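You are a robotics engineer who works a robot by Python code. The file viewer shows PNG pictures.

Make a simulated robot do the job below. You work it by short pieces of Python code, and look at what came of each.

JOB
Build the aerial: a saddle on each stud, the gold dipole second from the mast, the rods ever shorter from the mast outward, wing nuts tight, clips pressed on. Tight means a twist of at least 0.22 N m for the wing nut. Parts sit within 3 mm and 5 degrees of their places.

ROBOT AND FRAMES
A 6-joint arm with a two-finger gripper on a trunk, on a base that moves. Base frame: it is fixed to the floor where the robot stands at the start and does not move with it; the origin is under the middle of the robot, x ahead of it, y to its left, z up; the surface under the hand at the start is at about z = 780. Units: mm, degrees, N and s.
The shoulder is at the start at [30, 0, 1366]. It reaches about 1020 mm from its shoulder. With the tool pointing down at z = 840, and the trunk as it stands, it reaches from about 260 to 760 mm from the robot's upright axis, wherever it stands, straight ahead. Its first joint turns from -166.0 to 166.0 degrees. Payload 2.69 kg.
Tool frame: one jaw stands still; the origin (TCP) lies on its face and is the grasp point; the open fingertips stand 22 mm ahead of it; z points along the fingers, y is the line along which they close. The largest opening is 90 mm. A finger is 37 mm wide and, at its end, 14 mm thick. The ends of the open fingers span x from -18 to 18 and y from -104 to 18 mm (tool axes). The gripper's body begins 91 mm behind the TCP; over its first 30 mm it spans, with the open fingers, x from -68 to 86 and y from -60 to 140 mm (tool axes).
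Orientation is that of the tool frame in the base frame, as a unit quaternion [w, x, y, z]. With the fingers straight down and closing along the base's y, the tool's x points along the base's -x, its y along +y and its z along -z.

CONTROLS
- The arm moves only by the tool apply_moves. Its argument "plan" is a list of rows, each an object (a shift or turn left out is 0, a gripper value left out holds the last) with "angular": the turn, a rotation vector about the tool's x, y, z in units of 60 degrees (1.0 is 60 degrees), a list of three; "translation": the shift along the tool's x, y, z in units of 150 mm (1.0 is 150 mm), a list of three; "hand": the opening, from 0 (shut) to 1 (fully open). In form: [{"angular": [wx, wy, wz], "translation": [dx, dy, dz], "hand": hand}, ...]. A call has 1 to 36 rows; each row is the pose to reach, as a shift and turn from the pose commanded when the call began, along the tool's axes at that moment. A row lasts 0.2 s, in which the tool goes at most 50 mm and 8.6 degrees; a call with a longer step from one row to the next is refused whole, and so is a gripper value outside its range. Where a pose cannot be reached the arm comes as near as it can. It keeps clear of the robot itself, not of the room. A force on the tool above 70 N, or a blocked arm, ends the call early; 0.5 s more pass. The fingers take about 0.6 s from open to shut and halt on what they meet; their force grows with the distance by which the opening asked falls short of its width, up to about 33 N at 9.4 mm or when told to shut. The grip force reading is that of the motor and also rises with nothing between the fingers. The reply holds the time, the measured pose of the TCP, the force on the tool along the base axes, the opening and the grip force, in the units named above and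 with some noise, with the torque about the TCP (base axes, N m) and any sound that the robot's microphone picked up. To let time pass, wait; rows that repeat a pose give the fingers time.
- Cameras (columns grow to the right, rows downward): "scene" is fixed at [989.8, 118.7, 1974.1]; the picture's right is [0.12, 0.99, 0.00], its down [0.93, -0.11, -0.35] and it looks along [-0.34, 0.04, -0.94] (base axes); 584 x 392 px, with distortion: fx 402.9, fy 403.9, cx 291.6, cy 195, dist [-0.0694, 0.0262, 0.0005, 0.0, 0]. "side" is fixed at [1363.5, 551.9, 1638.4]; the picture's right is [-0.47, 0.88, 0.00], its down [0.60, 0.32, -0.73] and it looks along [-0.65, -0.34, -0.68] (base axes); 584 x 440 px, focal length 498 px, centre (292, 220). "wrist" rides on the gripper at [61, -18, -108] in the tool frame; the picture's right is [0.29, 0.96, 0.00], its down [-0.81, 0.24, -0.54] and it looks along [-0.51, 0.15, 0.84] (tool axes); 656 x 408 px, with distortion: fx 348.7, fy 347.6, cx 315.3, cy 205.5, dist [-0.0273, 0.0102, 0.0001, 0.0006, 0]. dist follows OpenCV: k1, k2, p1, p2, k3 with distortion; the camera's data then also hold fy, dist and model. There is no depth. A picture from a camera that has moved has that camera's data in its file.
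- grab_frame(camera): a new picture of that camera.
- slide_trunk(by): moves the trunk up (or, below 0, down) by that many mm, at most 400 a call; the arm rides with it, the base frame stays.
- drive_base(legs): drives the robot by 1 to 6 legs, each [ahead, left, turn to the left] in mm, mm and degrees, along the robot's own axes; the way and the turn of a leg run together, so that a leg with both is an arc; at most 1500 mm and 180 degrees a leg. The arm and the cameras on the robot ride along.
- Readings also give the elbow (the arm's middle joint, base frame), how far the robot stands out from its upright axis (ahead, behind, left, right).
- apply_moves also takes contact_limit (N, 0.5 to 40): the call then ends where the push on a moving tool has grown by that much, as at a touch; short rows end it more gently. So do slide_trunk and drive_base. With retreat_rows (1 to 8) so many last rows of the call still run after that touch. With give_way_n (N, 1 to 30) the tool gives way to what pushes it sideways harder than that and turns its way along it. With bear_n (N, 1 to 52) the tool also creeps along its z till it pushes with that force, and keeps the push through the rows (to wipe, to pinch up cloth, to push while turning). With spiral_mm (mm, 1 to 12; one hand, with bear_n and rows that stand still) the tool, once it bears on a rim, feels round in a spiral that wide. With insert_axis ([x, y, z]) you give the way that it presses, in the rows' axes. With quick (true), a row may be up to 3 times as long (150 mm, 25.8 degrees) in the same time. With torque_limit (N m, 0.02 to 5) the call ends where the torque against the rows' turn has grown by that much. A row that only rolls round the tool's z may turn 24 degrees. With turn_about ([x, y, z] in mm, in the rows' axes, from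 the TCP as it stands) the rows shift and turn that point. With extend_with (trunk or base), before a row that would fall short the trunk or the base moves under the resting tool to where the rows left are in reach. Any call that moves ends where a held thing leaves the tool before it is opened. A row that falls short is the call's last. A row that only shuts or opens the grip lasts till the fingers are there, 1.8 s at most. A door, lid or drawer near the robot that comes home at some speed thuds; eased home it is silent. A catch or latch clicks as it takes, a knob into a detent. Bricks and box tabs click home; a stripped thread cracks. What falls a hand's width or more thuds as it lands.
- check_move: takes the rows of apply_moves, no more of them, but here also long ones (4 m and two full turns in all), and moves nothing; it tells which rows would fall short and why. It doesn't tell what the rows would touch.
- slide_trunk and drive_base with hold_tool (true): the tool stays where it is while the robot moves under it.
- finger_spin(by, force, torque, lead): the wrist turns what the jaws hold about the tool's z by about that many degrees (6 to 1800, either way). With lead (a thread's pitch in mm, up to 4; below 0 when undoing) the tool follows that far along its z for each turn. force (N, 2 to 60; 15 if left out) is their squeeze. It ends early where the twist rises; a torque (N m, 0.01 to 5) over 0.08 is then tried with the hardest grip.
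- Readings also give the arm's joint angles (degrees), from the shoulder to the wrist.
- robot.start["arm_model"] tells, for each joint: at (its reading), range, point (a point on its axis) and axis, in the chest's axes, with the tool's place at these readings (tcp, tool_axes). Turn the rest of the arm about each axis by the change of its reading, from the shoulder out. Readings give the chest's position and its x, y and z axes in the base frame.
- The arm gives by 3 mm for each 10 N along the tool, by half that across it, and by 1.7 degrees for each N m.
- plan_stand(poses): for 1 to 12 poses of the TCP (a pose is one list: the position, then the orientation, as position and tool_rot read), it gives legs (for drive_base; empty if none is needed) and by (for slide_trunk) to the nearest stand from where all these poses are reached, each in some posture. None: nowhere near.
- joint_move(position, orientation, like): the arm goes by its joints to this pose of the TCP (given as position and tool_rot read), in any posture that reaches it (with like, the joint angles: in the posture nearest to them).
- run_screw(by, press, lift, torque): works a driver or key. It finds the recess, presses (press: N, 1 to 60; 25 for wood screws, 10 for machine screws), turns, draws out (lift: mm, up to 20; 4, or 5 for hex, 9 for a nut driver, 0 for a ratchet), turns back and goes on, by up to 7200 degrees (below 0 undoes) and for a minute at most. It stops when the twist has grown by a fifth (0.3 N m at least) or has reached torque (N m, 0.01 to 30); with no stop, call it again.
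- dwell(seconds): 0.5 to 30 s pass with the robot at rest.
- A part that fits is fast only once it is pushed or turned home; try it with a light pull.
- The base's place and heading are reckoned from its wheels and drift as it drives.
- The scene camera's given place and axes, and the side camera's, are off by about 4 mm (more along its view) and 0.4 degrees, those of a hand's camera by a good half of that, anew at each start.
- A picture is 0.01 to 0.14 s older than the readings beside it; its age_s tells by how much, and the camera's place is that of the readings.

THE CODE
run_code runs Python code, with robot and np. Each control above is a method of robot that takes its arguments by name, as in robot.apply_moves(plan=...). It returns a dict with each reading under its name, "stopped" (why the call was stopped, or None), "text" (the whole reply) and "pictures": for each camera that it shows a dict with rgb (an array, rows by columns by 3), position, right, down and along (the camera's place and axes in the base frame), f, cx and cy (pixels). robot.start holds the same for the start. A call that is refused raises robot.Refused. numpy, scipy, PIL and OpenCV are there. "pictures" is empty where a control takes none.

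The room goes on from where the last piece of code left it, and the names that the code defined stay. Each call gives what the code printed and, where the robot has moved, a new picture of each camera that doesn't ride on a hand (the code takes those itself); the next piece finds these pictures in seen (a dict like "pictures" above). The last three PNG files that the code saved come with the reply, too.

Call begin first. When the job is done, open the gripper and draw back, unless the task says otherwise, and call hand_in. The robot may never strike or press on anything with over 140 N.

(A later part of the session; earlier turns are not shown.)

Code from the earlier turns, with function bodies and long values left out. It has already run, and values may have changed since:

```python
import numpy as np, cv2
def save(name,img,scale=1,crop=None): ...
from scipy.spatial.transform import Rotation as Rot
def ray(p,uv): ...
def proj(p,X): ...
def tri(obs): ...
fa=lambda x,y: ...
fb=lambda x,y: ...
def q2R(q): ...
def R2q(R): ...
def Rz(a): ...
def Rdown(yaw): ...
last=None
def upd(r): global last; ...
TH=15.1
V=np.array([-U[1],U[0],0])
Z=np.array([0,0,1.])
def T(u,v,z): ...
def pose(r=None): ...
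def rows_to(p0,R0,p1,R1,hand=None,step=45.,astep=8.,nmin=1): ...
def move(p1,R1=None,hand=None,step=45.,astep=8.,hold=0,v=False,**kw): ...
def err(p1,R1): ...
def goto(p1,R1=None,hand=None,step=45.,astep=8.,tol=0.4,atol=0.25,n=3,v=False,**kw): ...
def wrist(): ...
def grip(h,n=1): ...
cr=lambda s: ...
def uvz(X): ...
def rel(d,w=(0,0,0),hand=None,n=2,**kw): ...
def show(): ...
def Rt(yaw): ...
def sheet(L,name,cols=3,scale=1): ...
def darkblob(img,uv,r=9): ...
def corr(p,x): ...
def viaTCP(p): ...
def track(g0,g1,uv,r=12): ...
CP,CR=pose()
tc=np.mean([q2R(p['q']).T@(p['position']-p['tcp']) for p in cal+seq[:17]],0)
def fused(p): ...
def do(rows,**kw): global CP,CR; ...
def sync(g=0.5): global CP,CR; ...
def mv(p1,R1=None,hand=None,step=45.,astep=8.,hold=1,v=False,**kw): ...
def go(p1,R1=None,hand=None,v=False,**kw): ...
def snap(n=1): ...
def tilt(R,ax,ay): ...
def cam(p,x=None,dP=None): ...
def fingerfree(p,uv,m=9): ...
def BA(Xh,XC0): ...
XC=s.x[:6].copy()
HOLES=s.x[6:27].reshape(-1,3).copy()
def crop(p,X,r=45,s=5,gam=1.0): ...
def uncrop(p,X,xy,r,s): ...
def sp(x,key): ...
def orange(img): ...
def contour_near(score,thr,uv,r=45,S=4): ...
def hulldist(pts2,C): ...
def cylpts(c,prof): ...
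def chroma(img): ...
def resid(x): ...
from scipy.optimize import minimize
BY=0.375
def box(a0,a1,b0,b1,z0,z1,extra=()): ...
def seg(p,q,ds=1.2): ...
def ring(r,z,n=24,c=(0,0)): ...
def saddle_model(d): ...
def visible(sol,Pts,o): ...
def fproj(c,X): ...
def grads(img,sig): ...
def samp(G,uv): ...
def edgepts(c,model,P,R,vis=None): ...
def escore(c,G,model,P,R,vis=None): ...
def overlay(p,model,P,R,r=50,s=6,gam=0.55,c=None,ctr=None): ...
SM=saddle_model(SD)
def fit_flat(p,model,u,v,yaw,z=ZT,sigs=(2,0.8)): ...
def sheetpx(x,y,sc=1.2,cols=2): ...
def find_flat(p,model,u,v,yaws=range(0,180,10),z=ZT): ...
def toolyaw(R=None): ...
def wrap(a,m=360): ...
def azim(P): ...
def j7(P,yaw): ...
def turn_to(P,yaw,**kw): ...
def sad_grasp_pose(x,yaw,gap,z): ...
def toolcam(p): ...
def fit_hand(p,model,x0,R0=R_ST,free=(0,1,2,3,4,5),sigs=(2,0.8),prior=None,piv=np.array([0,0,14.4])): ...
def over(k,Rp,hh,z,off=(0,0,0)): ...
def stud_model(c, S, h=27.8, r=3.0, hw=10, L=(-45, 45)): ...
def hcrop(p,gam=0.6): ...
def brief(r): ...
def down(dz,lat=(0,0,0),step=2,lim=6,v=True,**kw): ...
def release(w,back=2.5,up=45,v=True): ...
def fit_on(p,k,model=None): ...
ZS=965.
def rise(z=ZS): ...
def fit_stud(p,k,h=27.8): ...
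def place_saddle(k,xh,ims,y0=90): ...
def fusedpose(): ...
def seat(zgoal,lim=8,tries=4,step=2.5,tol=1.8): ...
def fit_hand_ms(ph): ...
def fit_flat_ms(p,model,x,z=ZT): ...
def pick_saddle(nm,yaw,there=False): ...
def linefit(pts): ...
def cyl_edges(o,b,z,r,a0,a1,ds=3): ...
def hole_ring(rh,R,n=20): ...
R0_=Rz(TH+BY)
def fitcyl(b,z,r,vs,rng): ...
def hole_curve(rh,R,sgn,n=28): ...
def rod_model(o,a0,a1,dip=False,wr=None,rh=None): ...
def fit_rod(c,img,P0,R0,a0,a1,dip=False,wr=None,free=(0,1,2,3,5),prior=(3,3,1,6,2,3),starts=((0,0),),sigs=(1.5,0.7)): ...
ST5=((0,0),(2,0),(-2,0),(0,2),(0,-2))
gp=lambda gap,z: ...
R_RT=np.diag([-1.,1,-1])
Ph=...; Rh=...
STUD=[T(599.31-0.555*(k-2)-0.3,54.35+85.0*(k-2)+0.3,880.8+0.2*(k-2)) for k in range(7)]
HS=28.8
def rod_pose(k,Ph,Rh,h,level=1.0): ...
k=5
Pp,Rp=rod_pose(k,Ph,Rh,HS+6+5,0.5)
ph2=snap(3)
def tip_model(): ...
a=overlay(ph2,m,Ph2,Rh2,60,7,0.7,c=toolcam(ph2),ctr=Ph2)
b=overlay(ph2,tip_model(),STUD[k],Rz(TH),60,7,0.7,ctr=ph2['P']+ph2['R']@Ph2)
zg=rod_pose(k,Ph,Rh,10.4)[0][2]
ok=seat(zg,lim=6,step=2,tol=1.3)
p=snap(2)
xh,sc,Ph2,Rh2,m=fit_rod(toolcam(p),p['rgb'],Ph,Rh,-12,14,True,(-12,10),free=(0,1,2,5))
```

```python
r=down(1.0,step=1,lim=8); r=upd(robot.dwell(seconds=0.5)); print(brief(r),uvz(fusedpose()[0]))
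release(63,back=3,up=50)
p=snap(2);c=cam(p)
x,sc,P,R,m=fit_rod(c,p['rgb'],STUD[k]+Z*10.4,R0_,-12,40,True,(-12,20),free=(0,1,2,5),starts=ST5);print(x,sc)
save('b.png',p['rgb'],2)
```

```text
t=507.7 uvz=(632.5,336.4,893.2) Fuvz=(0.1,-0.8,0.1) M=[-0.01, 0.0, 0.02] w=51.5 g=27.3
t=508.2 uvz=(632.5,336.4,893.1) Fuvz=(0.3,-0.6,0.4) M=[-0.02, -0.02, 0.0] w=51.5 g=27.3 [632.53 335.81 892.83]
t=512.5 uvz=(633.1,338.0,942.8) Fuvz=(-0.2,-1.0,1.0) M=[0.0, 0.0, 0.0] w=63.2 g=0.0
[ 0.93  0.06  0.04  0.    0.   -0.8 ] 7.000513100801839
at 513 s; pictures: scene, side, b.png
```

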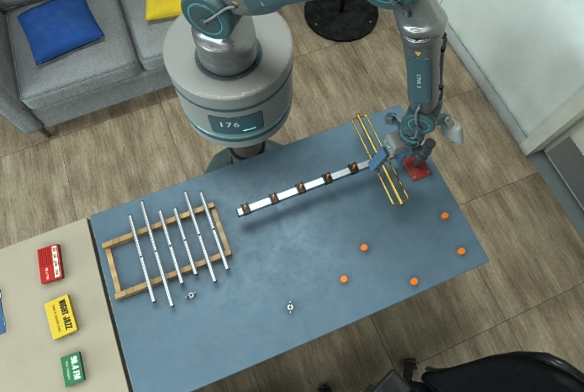

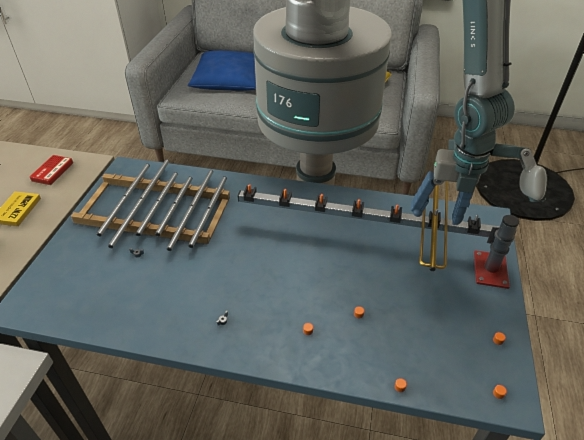

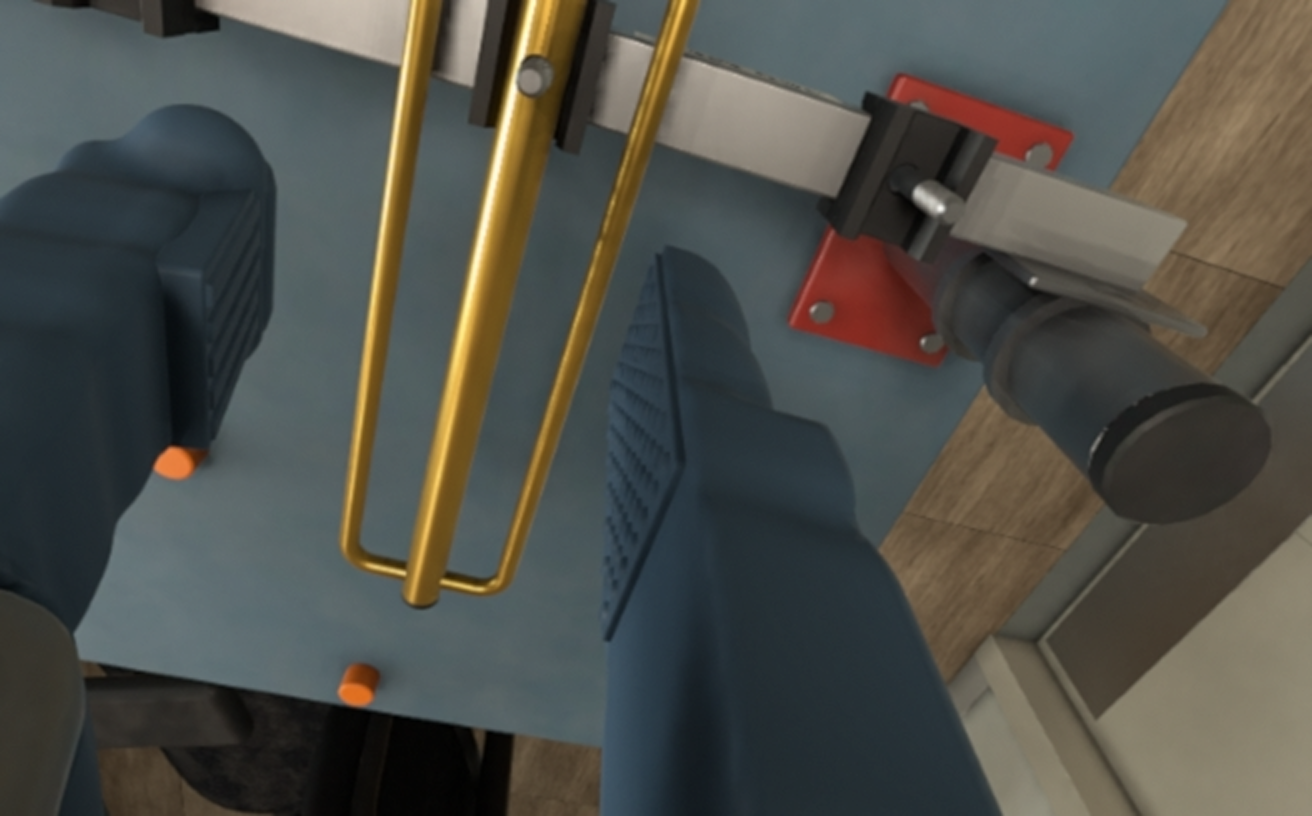

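```python
rise(1000)
go(T(700,-100,1050),Rt(0))
def fixview(name,pts,r=70,s=5,ctr=(0,70,-90)):
    p=robot.grab_frame(camera=name)['pictures'][name]; P,R=CP,CR
    uv=proj(p,P+R@np.array(ctr)); x,y=int(uv[0]),int(uv[1])
    pad=cv2.copyMakeBorder(p['rgb'],200,200,200,200,cv2.BORDER_CONSTANT)
    im=cv2.resize(pad[y+200-r:y+200+r,x+200-r:x+200+r],None,fx=s,fy=s,interpolation=cv2.INTER_CUBIC)
    for q,col in pts:
        uv=proj(p,P+R@np.array(q,float)); cv2.circle(im,(int((uv[0]-x+r+.5)*s),int((uv[1]-y+r+.5)*s)),3,col,-1)
    return im
pts=[((0,0,22),(255,0,0)),((0,140,-91),(255,0,0)),((0,100,-91),(255,0,0)),((0,140,-121),(0,255,0)),((0,100,-121),(0,255,0))]
ims=[fixview('side',pts),fixview('scene',pts)]
# turn so that the side camera looks along the tool's y
turn_to(T(700,-100,1050),-70)
ims+=[fixview('side',pts),fixview('scene',pts)]
turn_to(T(700,-100,1050),20)
sheet(ims,'a.png',2)
```

```text
at 524 s; pictures: scene, side, a.png
```

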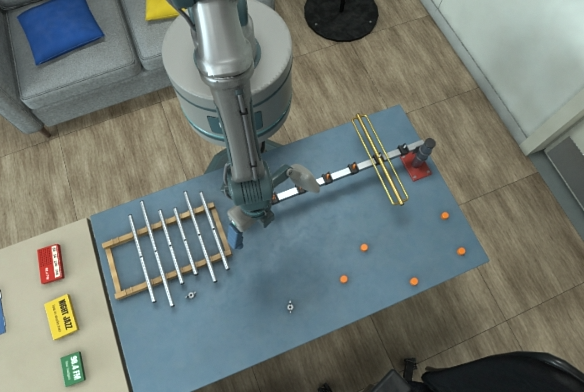

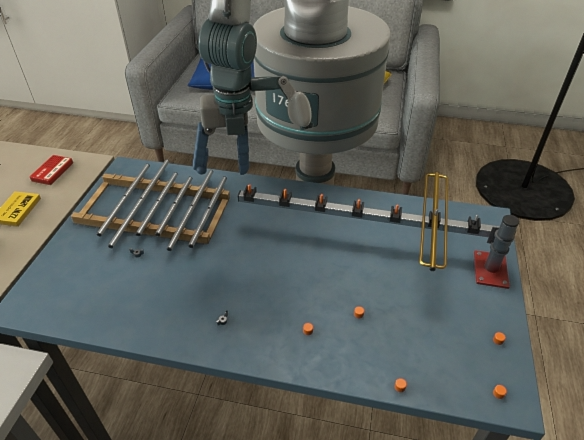

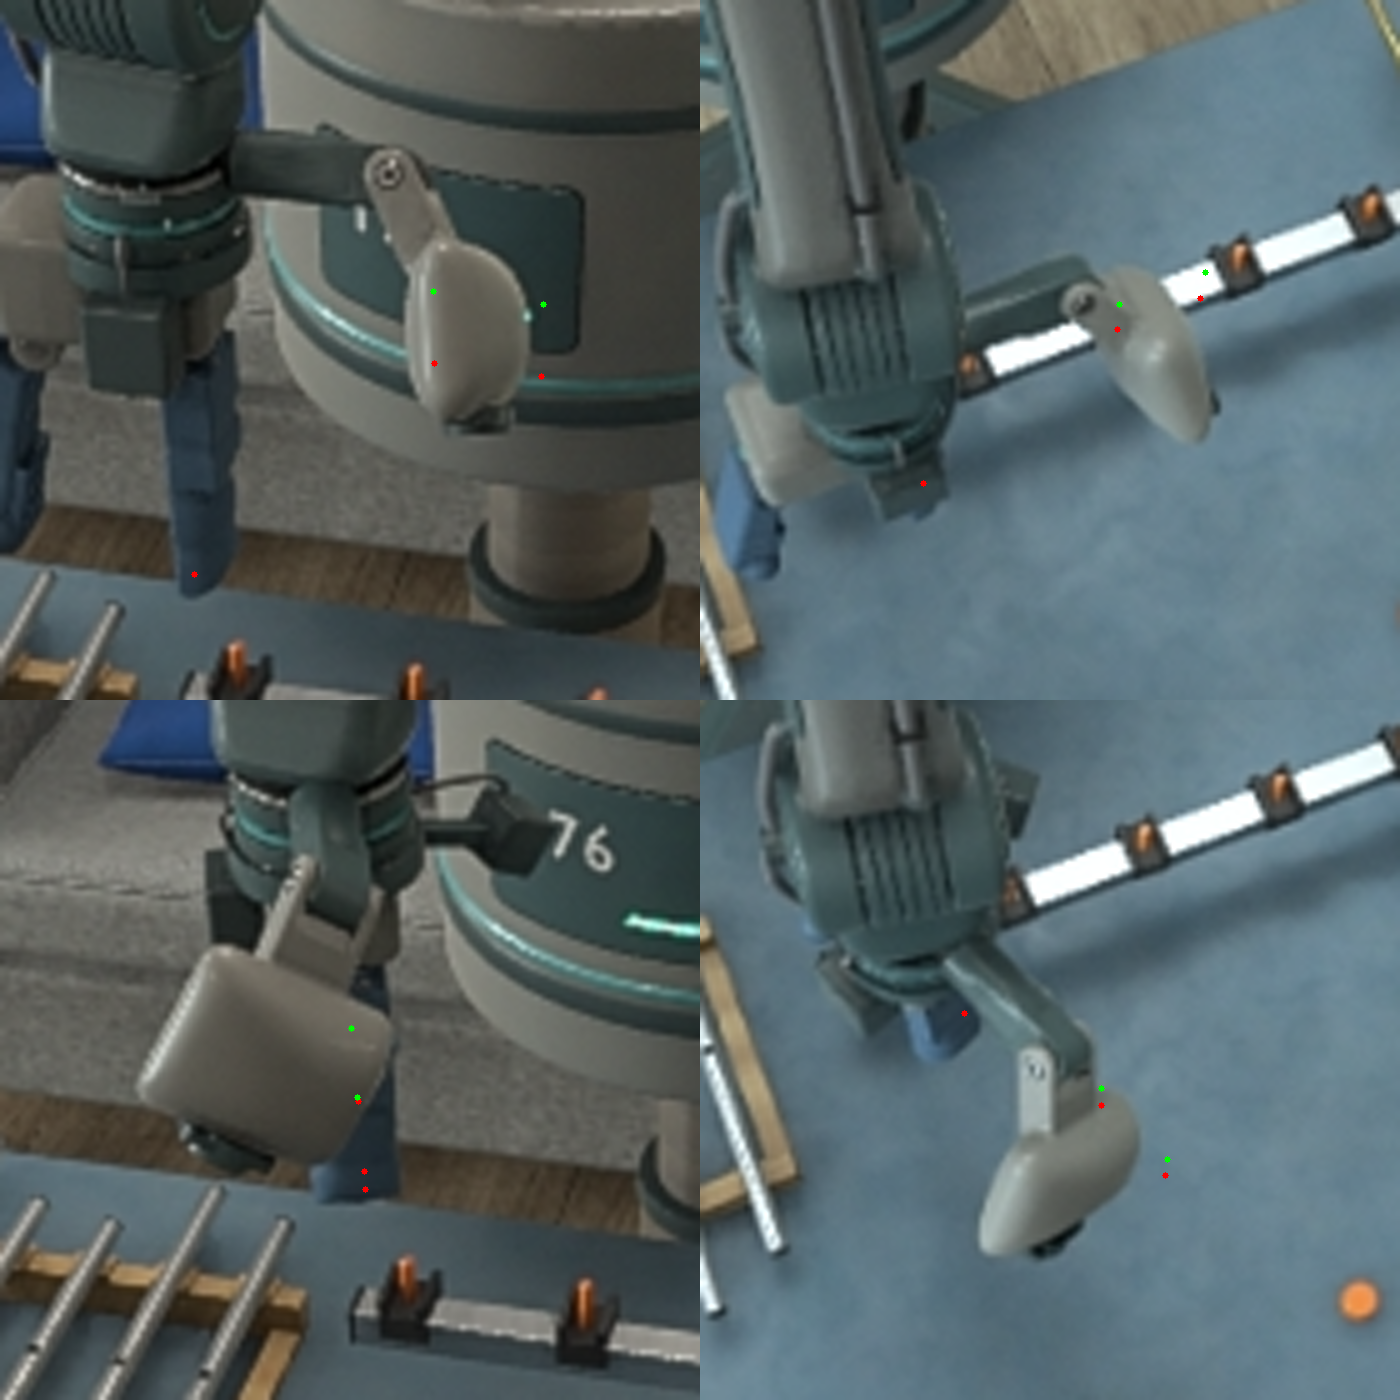

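```python
ROD={i:HOLES[i]-Z*5.9 for i in range(1,7)}
OFF=36.
def pick_rod(i,zt=4.0):
    P0=ROD[i].copy(); Rg=Rt(BY)
    rise(); turn_to((P0+Rg@np.array([-OFF,10,0]))*[1,1,0]+[0,0,ZS],BY,hand=24/90)
    go(P0+Rg@np.array([-OFF,10,0])+Z*42,Rg)
    p=snap(3)
    x,sc,P,R,m=fit_rod(cam(p),p['rgb'],P0,R0_,-14,16,free=(0,1,3,5),starts=ST5);print('seen',x,round(sc,2),uvz(P))
    ims=[overlay(p,m,P,R,70,4,0.8,ctr=P)]
    if sc<5.5 or np.abs(x[:2]).max()>4: save('a.png',p['rgb'],2); raise RuntimeError('rod not as expected')
    Rg=Rt(BY+0.6*x[5])
    r=mv(P+Rg@np.array([-OFF,6+3,0])+Z*zt,Rg,step=5,contact_limit=4)
    if r['stopped']: raise RuntimeError('touched')
    p=snap(3)
    x,sc,P,R,m=fit_rod(cam(p),p['rgb'],P,R,-12,14,free=(0,1,3,5),starts=ST5)
    Pt=p['R'].T@(P-p['P']); print('low',x,round(sc,2),'in tool',Pt,'roll',Rot.from_matrix(R0_.T@R).as_rotvec(degrees=True))
    mv(CP+CR@np.array([0,Pt[1]+5.8,0.5*(Pt[2]-zt)]),step=1.5)
    p1=snap(1)
    for w in (16,12.5,0): r=grip(w/90)
    print(brief(r))
    if not 8<r['width']<13: raise RuntimeError('bad grip')
    r=mv(CP+Z*25,step=4,contact_limit=6)
    ph=snap(3);print(brief(last))
    xh,sc,Ph,Rh,m=fit_rod(toolcam(ph),ph['rgb'],np.array([Pt[0],-5.2,zt]),R_RT,-12,14,free=(0,1,2,3,5),prior=(3,3,1,10,2,3),starts=ST5);print('in hand',xh,round(sc,2),Ph)
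    ims.append(overlay(ph,m,Ph,Rh,40,7,0.8,c=toolcam(ph),ctr=Ph))
    return Ph,Rh,ims,ph
Ph,Rh,ims,ph=pick_rod(1)
sheet(ims,'a.png',2);save('b.png',ph['rgb'],2)
```

```text
seen [0.57 0.32 0.   1.08 0.   0.58] 7.74 [ 603.58 -449.63  811.51]
low [-0.58  0.35  0.   -2.37  0.   -0.54] 7.5 in tool [37.4  -8.05  2.04] roll [-1.3  -0.01  0.04]
t=533.9 uvz=(639.6,-443.1,817.7) Fuvz=(-0.0,-0.1,0.3) M=[-0.03, 0.01, -0.01] w=10.9 g=33.0
t=536.2 uvz=(640.1,-443.7,841.1) Fuvz=(-0.2,0.2,-0.5) M=[0.02, 0.0, -0.01] w=10.9 g=32.7
in hand [ 0.77  0.74 -2.56 -2.81  0.    0.57] 7.49 [36.64 -4.46  6.56]
at 536 s; pictures: scene, side, a.png, b.png
```

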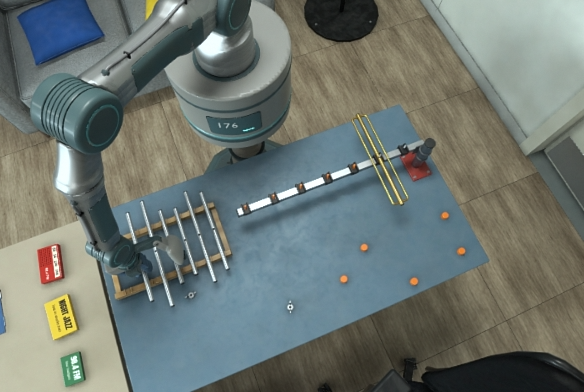

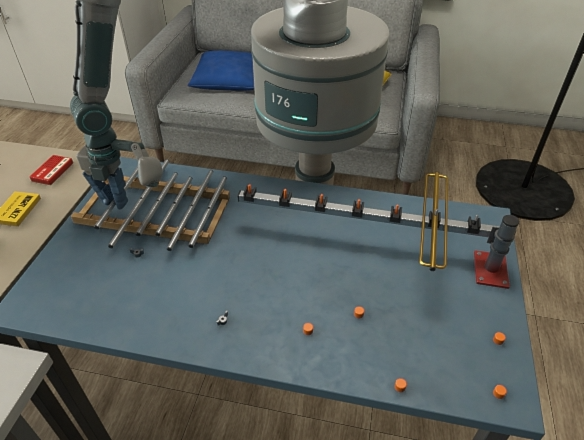

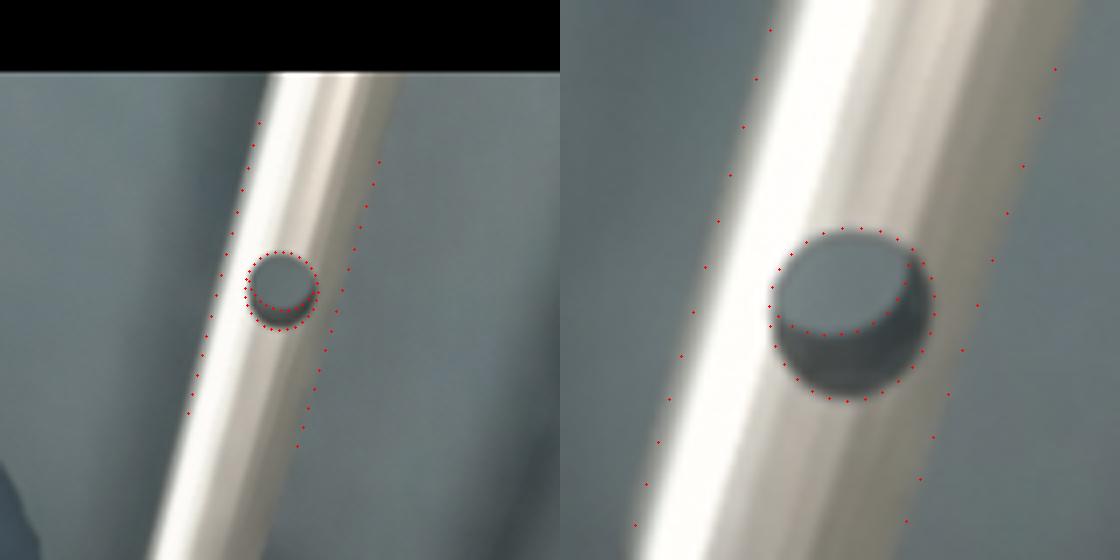

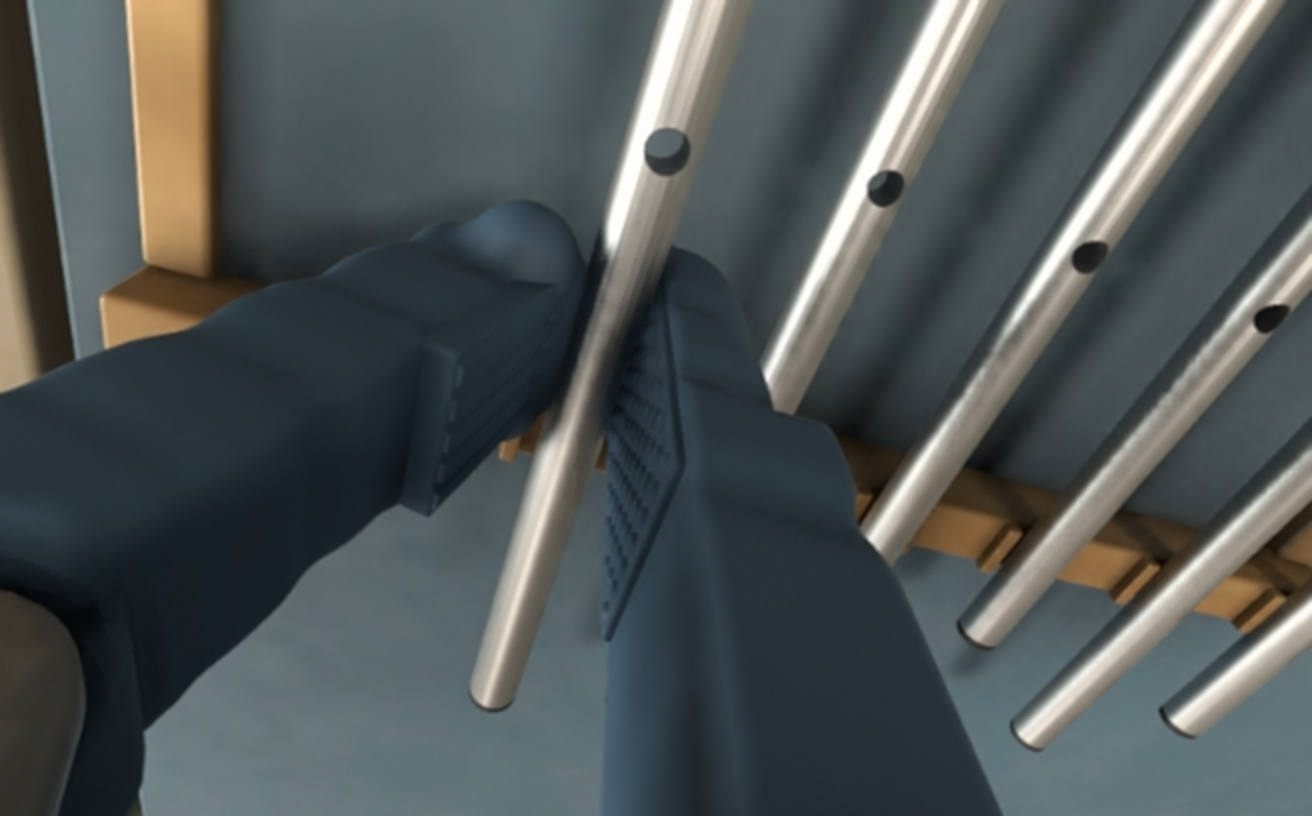

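```python
def inhand_rod(ph,x0=36.5,zt=4.5):
    xh,sc,Ph,Rh,m=fit_rod(toolcam(ph),ph['rgb'],np.array([x0,-4.8,zt]),R_RT,-12,14,free=(0,1,3,5),prior=(3,3,1,10,2,3),starts=ST5)
    print('in hand',Ph,'roll,yaw',xh[3].round(1),xh[5].round(1),round(sc,2)); return Ph,Rh,m
def carry_rod(k,Ph,Rh):
    w=Rot.from_matrix(R_RT.T@Rh).as_rotvec(); w[2]*=0.3; Rh=R_RT@Rot.from_rotvec(w).as_matrix()
    Pp,Rp=rod_pose(k,Ph,Rh,HS+6+4,0.6)
    mv(CP*[1,1,0]+[0,0,ZS],step=25,hold=0)
    mv(T(720,CP@V+40,ZS),step=35,hold=0);mv(T(720,Pp@V,ZS),step=40)
    go(Pp*[1,1,0]+[0,0,ZS],Rp,step=30)
    go(Pp,Rp,step=10)
    p=snap(3); Ph2,Rh2,m=inhand_rod(p,Ph[0])
    print('off',uvz(p['P']-Pp),uvz(CP-Pp))
    im=overlay(p,tip_model(),STUD[k],Rz(TH),40,7,0.7,ctr=p['P']+p['R']@Ph2)
    return im,p
Ph,Rh,m=inhand_rod(ph)
k=3
im,p=carry_rod(k,Ph,Rh)
save('a.png',im);save('b.png',p['rgb'],2)
```

```text
in hand [36.99 -4.7   4.5 ] roll,yaw -2.9 0.4 7.36
in hand [36.97 -4.8   4.5 ] roll,yaw -3.3 0.5 8.52
off [1.29 0.41 0.18] [0.4  0.11 0.05]
at 548 s; pictures: scene, side, a.png, b.png
```

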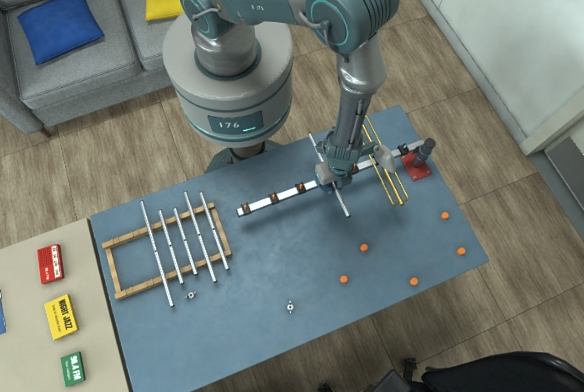

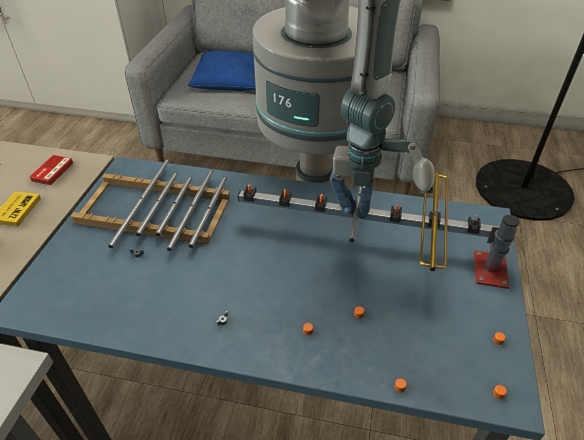

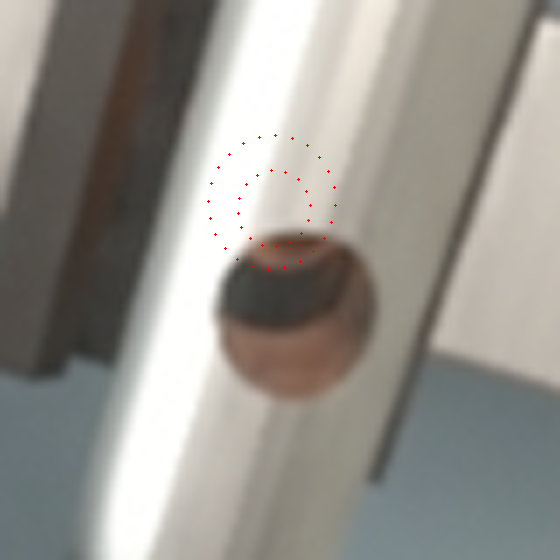

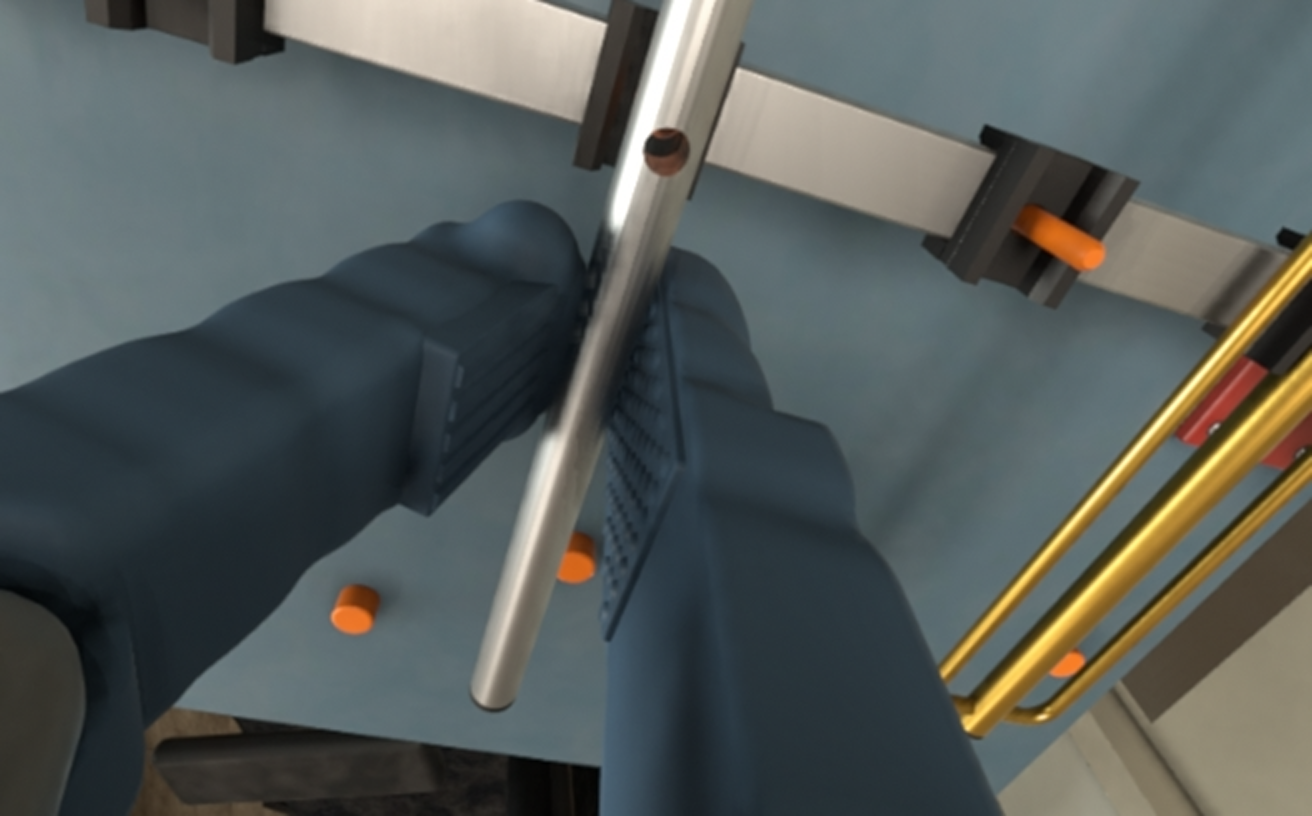

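```python
def fit_target(p,k,Ph,sigs=(1.2,0.7)):
    c=cam(p); S=STUD[k]-Z*10; Rb=Rz(TH+BY)
    E=np.vstack([SM[1]]+[seg((s*9.9,a,10),(s*9.9,b,10),2) for s in(1,-1) for a,b in((-45,-15),(15,45))])
    vis=visible(SM[0],E[:,:3],Rb.T@(c['position']-S))
    Xt=(S+E[:,:3]@Rb.T-p['P'])@p['R']; o=tc+XC[:3]
    yy=o[1]+(Xt[:,1]-o[1])*(Ph[2]-o[2])/(Xt[:,2]-o[2])
    uv=fproj(c,S+E[:,:3]@Rb.T)
    vis&=(np.abs(yy-Ph[1])>7.8)&(uv[:,1]>4)&(uv[:,1]<105)
    m=([],E[vis]); v1=np.ones(vis.sum(),bool); best=None
    Gs=[grads(p['rgb'],s) for s in sigs]
    for st in ((0,0),(1.2,0),(-1.2,0),(0,1.2),(0,-1.2)):
        x=np.array(st,float)
        for sig,G in zip(sigs,Gs):
            r=minimize(lambda x:-escore(c,G,m,S+T(*x,0),Rb,v1),x,method='Nelder-Mead',options=dict(initial_simplex=np.vstack([x,x+np.eye(2)*sig*.4]),xatol=0.02,fatol=1e-4));x=r.x
        if best is None or r.fun<best.fun: best=r
    x=best.x
    return x,-best.fun,overlay(p,m,S+T(*x,0),Rb,70,4,0.7,ctr=p['P']+p['R']@Ph)
def align_rod(k,Ph,p):
    for it in range(3):
        d,sc,im=fit_target(p,k,Ph)
        e=(STUD[k]+T(*d,0)-(p['P']+p['R']@Ph))*[1,1,0]; print('target off',d,round(sc,2),'to go',uvz(e))
        if np.abs(d).max()>2.2: save('a.png',im); raise RuntimeError('target?')
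        if np.linalg.norm(e)<0.5: break
        mv(CP+e*0.9); p=snap(2)
    return im
def finish_rod(k,Ph):
    zg=STUD[k][2]+10.4+Ph[2]-0.5
    ok=seat(zg,lim=6,step=2,tol=1.8,tries=5)
    p=snap(2);print(ok,round(zg,1),brief(last),uvz(p['P']))
    if not ok: save('a.png',p['rgb'],2); raise RuntimeError('rod not down')
    r=down(1.0,step=1,lim=8); r=upd(robot.dwell(seconds=0.5)); print(brief(r))
    release(22,back=3,up=45,v=False)
    p=snap(2)
    x,sc,P,R,m=fit_rod(cam(p),p['rgb'],STUD[k]+Z*10.4,R0_,-12,40,free=(0,1,2,5),starts=ST5);print('placed',x,round(sc,2))
    return p
im=align_rod(k,Ph,p); save('a.png',im)
p=finish_rod(k,Ph); save('b.png',p['rgb'],2)
```

```text
target off [-0.15  0.34] 6.58 to go [-1.43  0.03  0.  ]
target off [-0.59  0.22] 6.53 to go [-0.36 -0.51  0.  ]
target off [-1.34  4.03] 6.55 to go [0.14 4.31 0.  ]
Traceback (most recent call last):
  File "code50", line 37, in <module>
    im=align_rod(k,Ph,p); save('a.png',im)
  File "code50", line 23, in align_rod
    if np.abs(d).max()>2.2: save('a.png',im); raise RuntimeError('target?')
                                              ^^^^^^^^^^^^^^^^^^^^^^^^^^^^^
RuntimeError: target?
at 550 s; pictures: scene, side, a.png
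```

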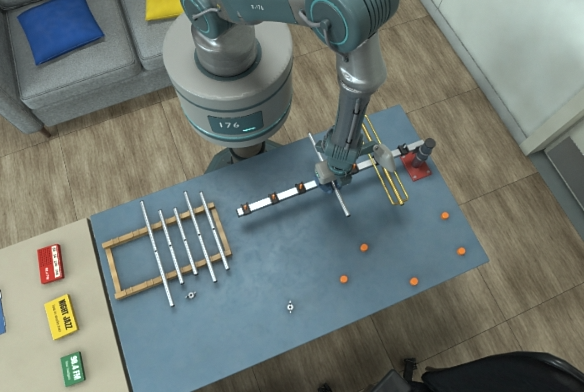

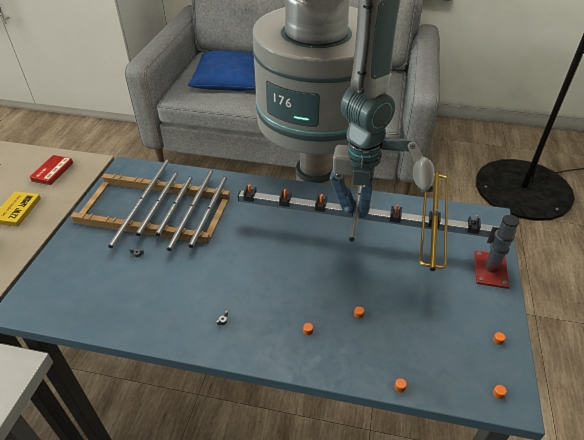

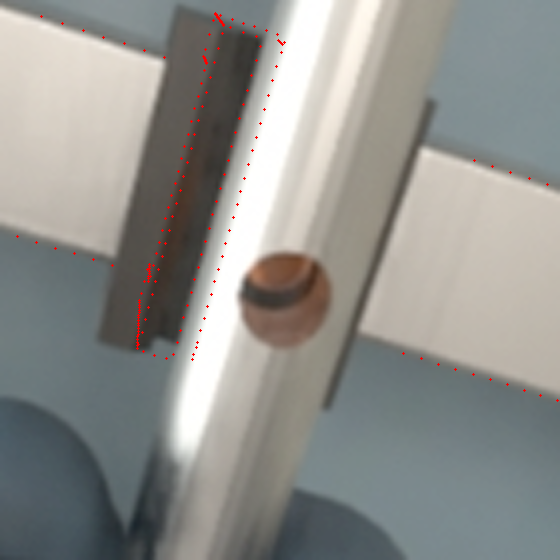

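```python
def fit_target(p,k,Ph,sigs=(1.0,0.7)):
    c=cam(p); S=STUD[k]-Z*10; Rb=Rz(TH+BY)
    E=np.vstack([SM[1]]+[seg((s*9.9,a,10),(s*9.9,b,10),2) for s in(1,-1) for a,b in((-45,-15),(15,45))])
    vis=visible(SM[0],E[:,:3],Rb.T@(c['position']-S))
    Xt=(S+E[:,:3]@Rb.T-p['P'])@p['R']; o=tc+XC[:3]
    yy=o[1]+(Xt[:,1]-o[1])*(Ph[2]-o[2])/(Xt[:,2]-o[2])
    uv=fproj(c,S+E[:,:3]@Rb.T)
    vis&=(np.abs(yy-Ph[1])>8.5)&(uv[:,1]>4)&(uv[:,1]<105)
    m=([],E[vis]); v1=np.ones(vis.sum(),bool); best=None
    Gs=[grads(p['rgb'],s) for s in sigs]
    for st in ((0,0),(1,0),(-1,0),(0,1),(0,-1)):
        x=np.array(st,float)
        for sig,G in zip(sigs,Gs):
            r=minimize(lambda x:-escore(c,G,m,S+T(*x,0),Rb,v1)+0.05*(x@x)+10*(np.abs(x).max()>2),x,method='Nelder-Mead',options=dict(initial_simplex=np.vstack([x,x+np.eye(2)*sig*.4]),xatol=0.02,fatol=1e-4));x=r.x
        if best is None or r.fun<best.fun: best=r
    x=best.x
    return x,-best.fun,overlay(p,m,S+T(*x,0),Rb,70,4,0.7,ctr=p['P']+p['R']@Ph)
def align_rod(k,Ph,p):
    for it in range(3):
        d,sc,im=fit_target(p,k,Ph)
        e=(STUD[k]+T(*d,0)-(p['P']+p['R']@Ph))*[1,1,0]; print('target off',d,round(sc,2),'to go',uvz(e))
        if np.abs(d).max()>1.9: save('a.png',im); raise RuntimeError('target?')
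        if np.linalg.norm(e)<0.6: break
        mv(CP+e*0.8); p=snap(2)
    return im
p=snap(2)
im=align_rod(k,Ph,p); save('a.png',im)
p=finish_rod(k,Ph); save('b.png',p['rgb'],2)
```

```text
target off [-1.29  0.08] 6.88 to go [0.17 0.32 0.  ]
t=554.6 uvz=(635.8,144.4,897.2) Fuvz=(0.6,0.4,-0.2) M=[0.0, -0.04, 0.0] w=10.9 g=33.2 STOP:stopped in row 17: the force on the tool changed by as much as was ask
True 895.4 t=555.6 uvz=(635.8,144.4,897.1) Fuvz=(1.0,-0.0,-0.6) M=[0.03, -0.01, 0.07] w=10.9 g=32.8 [634.88 144.5  896.67]
t=556.2 uvz=(634.5,145.3,896.9) Fuvz=(4.2,0.7,5.4) M=[-0.05, 0.07, 0.0] w=10.9 g=33.3
t=556.7 uvz=(634.4,145.2,896.9) Fuvz=(3.7,0.6,4.8) M=[-0.03, 0.05, 0.02] w=10.9 g=32.8
placed [-0.17  0.36 -0.46  0.    0.   -1.27] 7.69
at 562 s; pictures: scene, side, a.png, b.png
```

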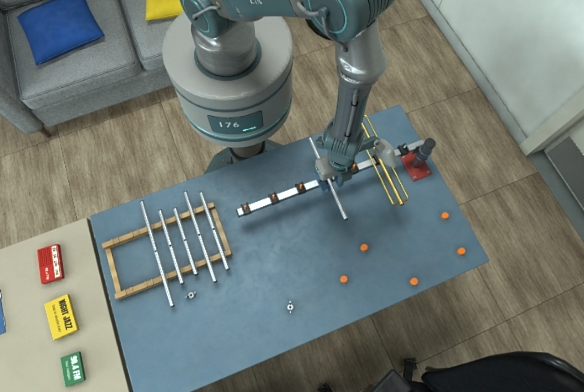

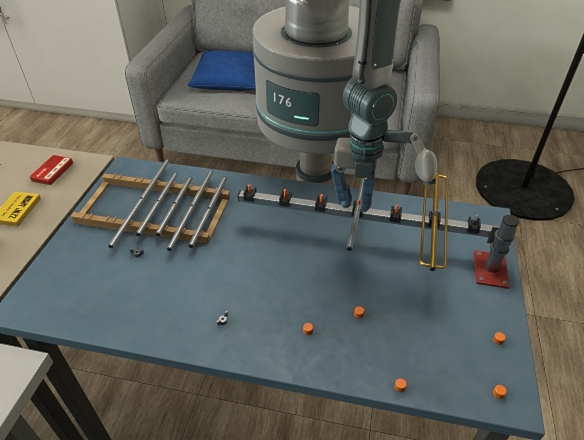

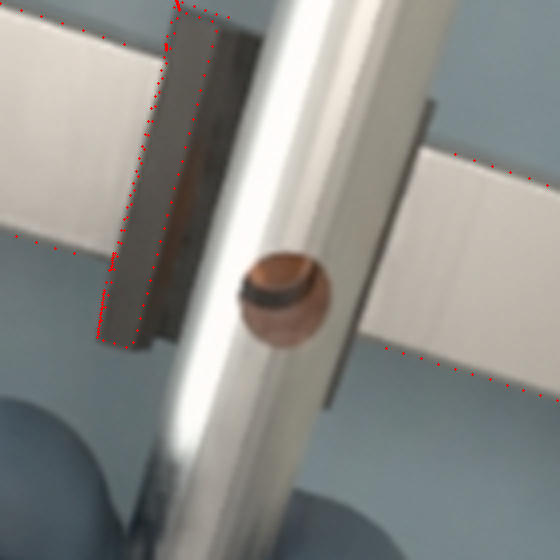

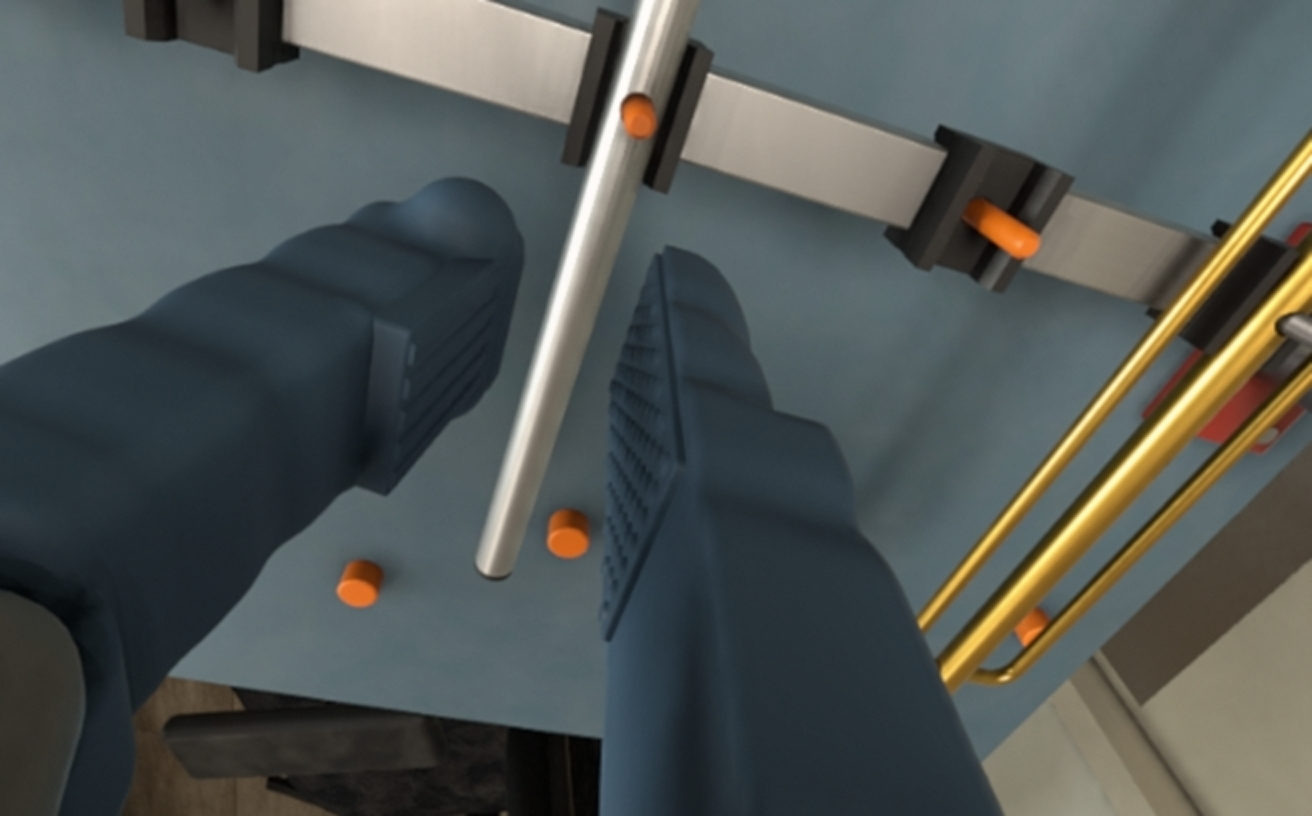

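```python
def do_rod(i,k,name):
    Ph,Rh,ims,ph=pick_rod(i)
    Ph,Rh,m=inhand_rod(ph,Ph[0])
    roll=Rot.from_matrix(R_RT.T@Rh).as_rotvec(degrees=True)[0]
    if abs(roll)>8: sheet(ims,name,2); raise RuntimeError('rolled')
    im,p=carry_rod(k,Ph,Rh)
    ims.append(align_rod(k,Ph,p))
    p=finish_rod(k,Ph)
    ims.append(cv2.resize(p['rgb'][:,120:528],(560,560)))
    sheet(ims,name,4,0.7)
do_rod(2,6,'a.png')
```

```text
seen [-0.39  0.06  0.    1.02  0.    0.41] 7.9 [ 602.33 -404.73  811.69]
low [ 0.1  -0.29  0.   -1.12  0.   -0.78] 7.79 in tool [36.11 -8.21  5.1 ] roll [-0.09  0.   -0.38]
t=577.0 uvz=(639.6,-397.3,816.5) Fuvz=(-0.0,0.1,0.1) M=[0.01, 0.01, -0.06] w=10.9 g=32.4
t=579.3 uvz=(639.3,-396.8,842.0) Fuvz=(0.2,0.0,-0.4) M=[-0.01, -0.02, 0.0] w=10.9 g=32.7
in hand [-0.14  0.77 -3.   -0.74  0.    1.31] 7.48 [36.25 -4.43  7.  ]
in hand [36.68 -4.83  4.5 ] roll,yaw -2.8 -0.1 7.33
in hand [36.64 -4.88  4.5 ] roll,yaw -3.4 0.2 8.58
off [-0.23 -0.01  0.14] [-0.11  0.09 -0.18]
target off [-0.69 -0.09] 6.96 to go [-0.46 -0.09  0.  ]
t=594.3 uvz=(633.4,400.8,897.0) Fuvz=(0.1,-0.9,1.4) M=[-0.04, 0.03, 0.0] w=10.9 g=32.8 STOP:stopped in row 17: the force on the tool changed by as much as was ask
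True 896.0 t=595.3 uvz=(633.4,400.9,897.0) Fuvz=(0.7,-0.5,1.1) M=[0.0, -0.01, 0.01] w=10.9 g=32.8 [632.6  400.93 896.35]
t=595.9 uvz=(633.3,401.0,897.0) Fuvz=(-0.2,0.4,0.1) M=[0.02, 0.03, -0.01] w=10.9 g=33.1
t=596.4 uvz=(633.3,401.0,897.0) Fuvz=(0.5,-0.0,1.2) M=[-0.01, -0.01, 0.01] w=10.9 g=33.0
placed [ 0.16  0.33  0.08  0.    0.   -0.72] 7.24
at 600 s; pictures: scene, side, a.png
```

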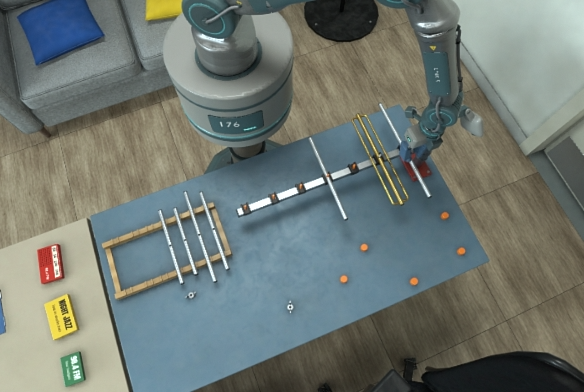

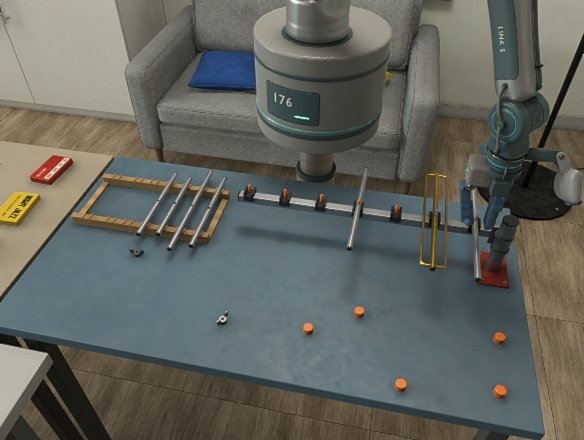

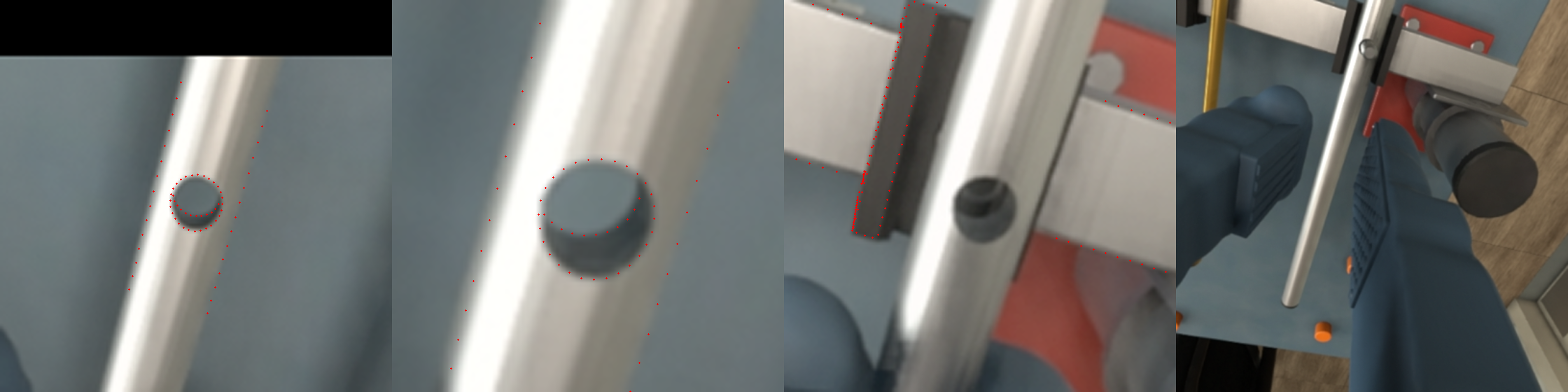

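```python
do_rod(3,1,'a.png')
do_rod(4,0,'b.png')
```

```text
seen [-0.42 -0.55  0.    0.86  0.    0.08] 7.8 [ 602.07 -360.24  811.38]
low [ 0.37  0.7   0.   -1.02  0.    0.12] 7.59 in tool [35.98 -9.95  5.12] roll [-0.17 -0.    0.2 ]
t=614.4 uvz=(636.8,-354.9,816.6) Fuvz=(-0.2,0.1,-0.2) M=[0.08, 0.02, 0.02] w=10.5 g=32.8
t=616.7 uvz=(638.2,-355.0,840.7) Fuvz=(0.0,0.4,-0.1) M=[-0.01, -0.01, 0.02] w=10.5 g=32.6
in hand [ 0.62  0.71 -1.85 -0.76  0.    0.79] 7.41 [35.36 -4.49  5.85]
in hand [35.63 -4.62  4.5 ] roll,yaw -0.4 -0.8 7.36
in hand [35.54 -4.67  4.5 ] roll,yaw -0.7 0.4 8.54
off [-0.12 -0.29  0.57] [ 0.07 -0.13  0.13]
target off [0.14 0.31] 6.94 to go [0.28 0.52 0.  ]
t=630.3 uvz=(634.5,-24.0,894.2) Fuvz=(-0.4,0.1,2.4) M=[-0.02, 0.07, 0.01] w=10.5 g=32.3
True 895.0 t=631.3 uvz=(634.5,-24.0,894.1) Fuvz=(-0.7,0.1,3.2) M=[-0.03, 0.02, 0.0] w=10.5 g=32.9 [634.98 -23.84 894.07]
t=631.9 uvz=(635.7,-24.4,893.5) Fuvz=(0.0,0.8,3.7) M=[0.0, 0.05, -0.01] w=10.5 g=32.8
t=632.5 uvz=(635.7,-24.5,893.4) Fuvz=(-0.3,0.8,3.6) M=[0.0, 0.07, -0.04] w=10.5 g=33.0
placed [ 0.35 -0.4   0.19  0.    0.   -0.69] 7.75
seen [-0.43 -0.21  0.    0.74  0.    0.31] 7.73 [ 601.79 -314.83  811.46]
low [ 0.53  0.7   0.   -1.47  0.   -0.23] 7.82 in tool [36.79 -9.09  5.26] roll [-0.73 -0.    0.08]
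t=649.7 uvz=(639.7,-308.3,815.7) Fuvz=(-0.0,0.0,-0.1) M=[0.0, 0.0, 0.01] w=10.9 g=33.2
t=652.0 uvz=(638.4,-309.4,841.0) Fuvz=(0.1,-0.2,-0.3) M=[0.0, 0.03, 0.01] w=10.9 g=32.9
in hand [ 0.47  0.64 -1.97 -2.86  0.    0.49] 7.43 [36.32 -4.56  5.97]
in hand [36.62 -4.72  4.5 ] roll,yaw -2.9 0.3 7.35
in hand [36.56 -4.78  4.5 ] roll,yaw -3.3 -0.0 8.43
off [ 0.1   0.32 -0.17] [ 0.03  0.1  -0.07]
target off [-0.55  0.9 ] 6.24 to go [-0.65  0.7   0.  ]
target off [-0.04  0.63] 5.78 to go [-0.11 -0.29  0.  ]
t=667.5 uvz=(637.4,-109.8,897.0) Fuvz=(1.4,-0.6,0.3) M=[-0.06, 0.0, 0.0] w=10.9 g=32.7 STOP:stopped in row 16: the force on the tool changed by as much as was ask
True 894.8 t=668.5 uvz=(637.4,-109.8,897.1) Fuvz=(-0.0,-0.1,-0.1) M=[0.01, -0.02, 0.02] w=10.9 g=31.8 [ 636.5  -109.42  896.33]
t=669.0 uvz=(637.3,-109.8,896.9) Fuvz=(0.5,-1.7,1.6) M=[-0.02, 0.04, 0.03] w=10.9 g=32.6
t=669.5 uvz=(637.3,-109.8,896.9) Fuvz=(0.7,-1.4,1.7) M=[-0.05, 0.0, 0.08] w=10.9 g=33.1
placed [ 1.03  1.73 -0.1   0.    0.   -0.57] 7.52
at 674 s; pictures: scene, side, a.png, b.png
```

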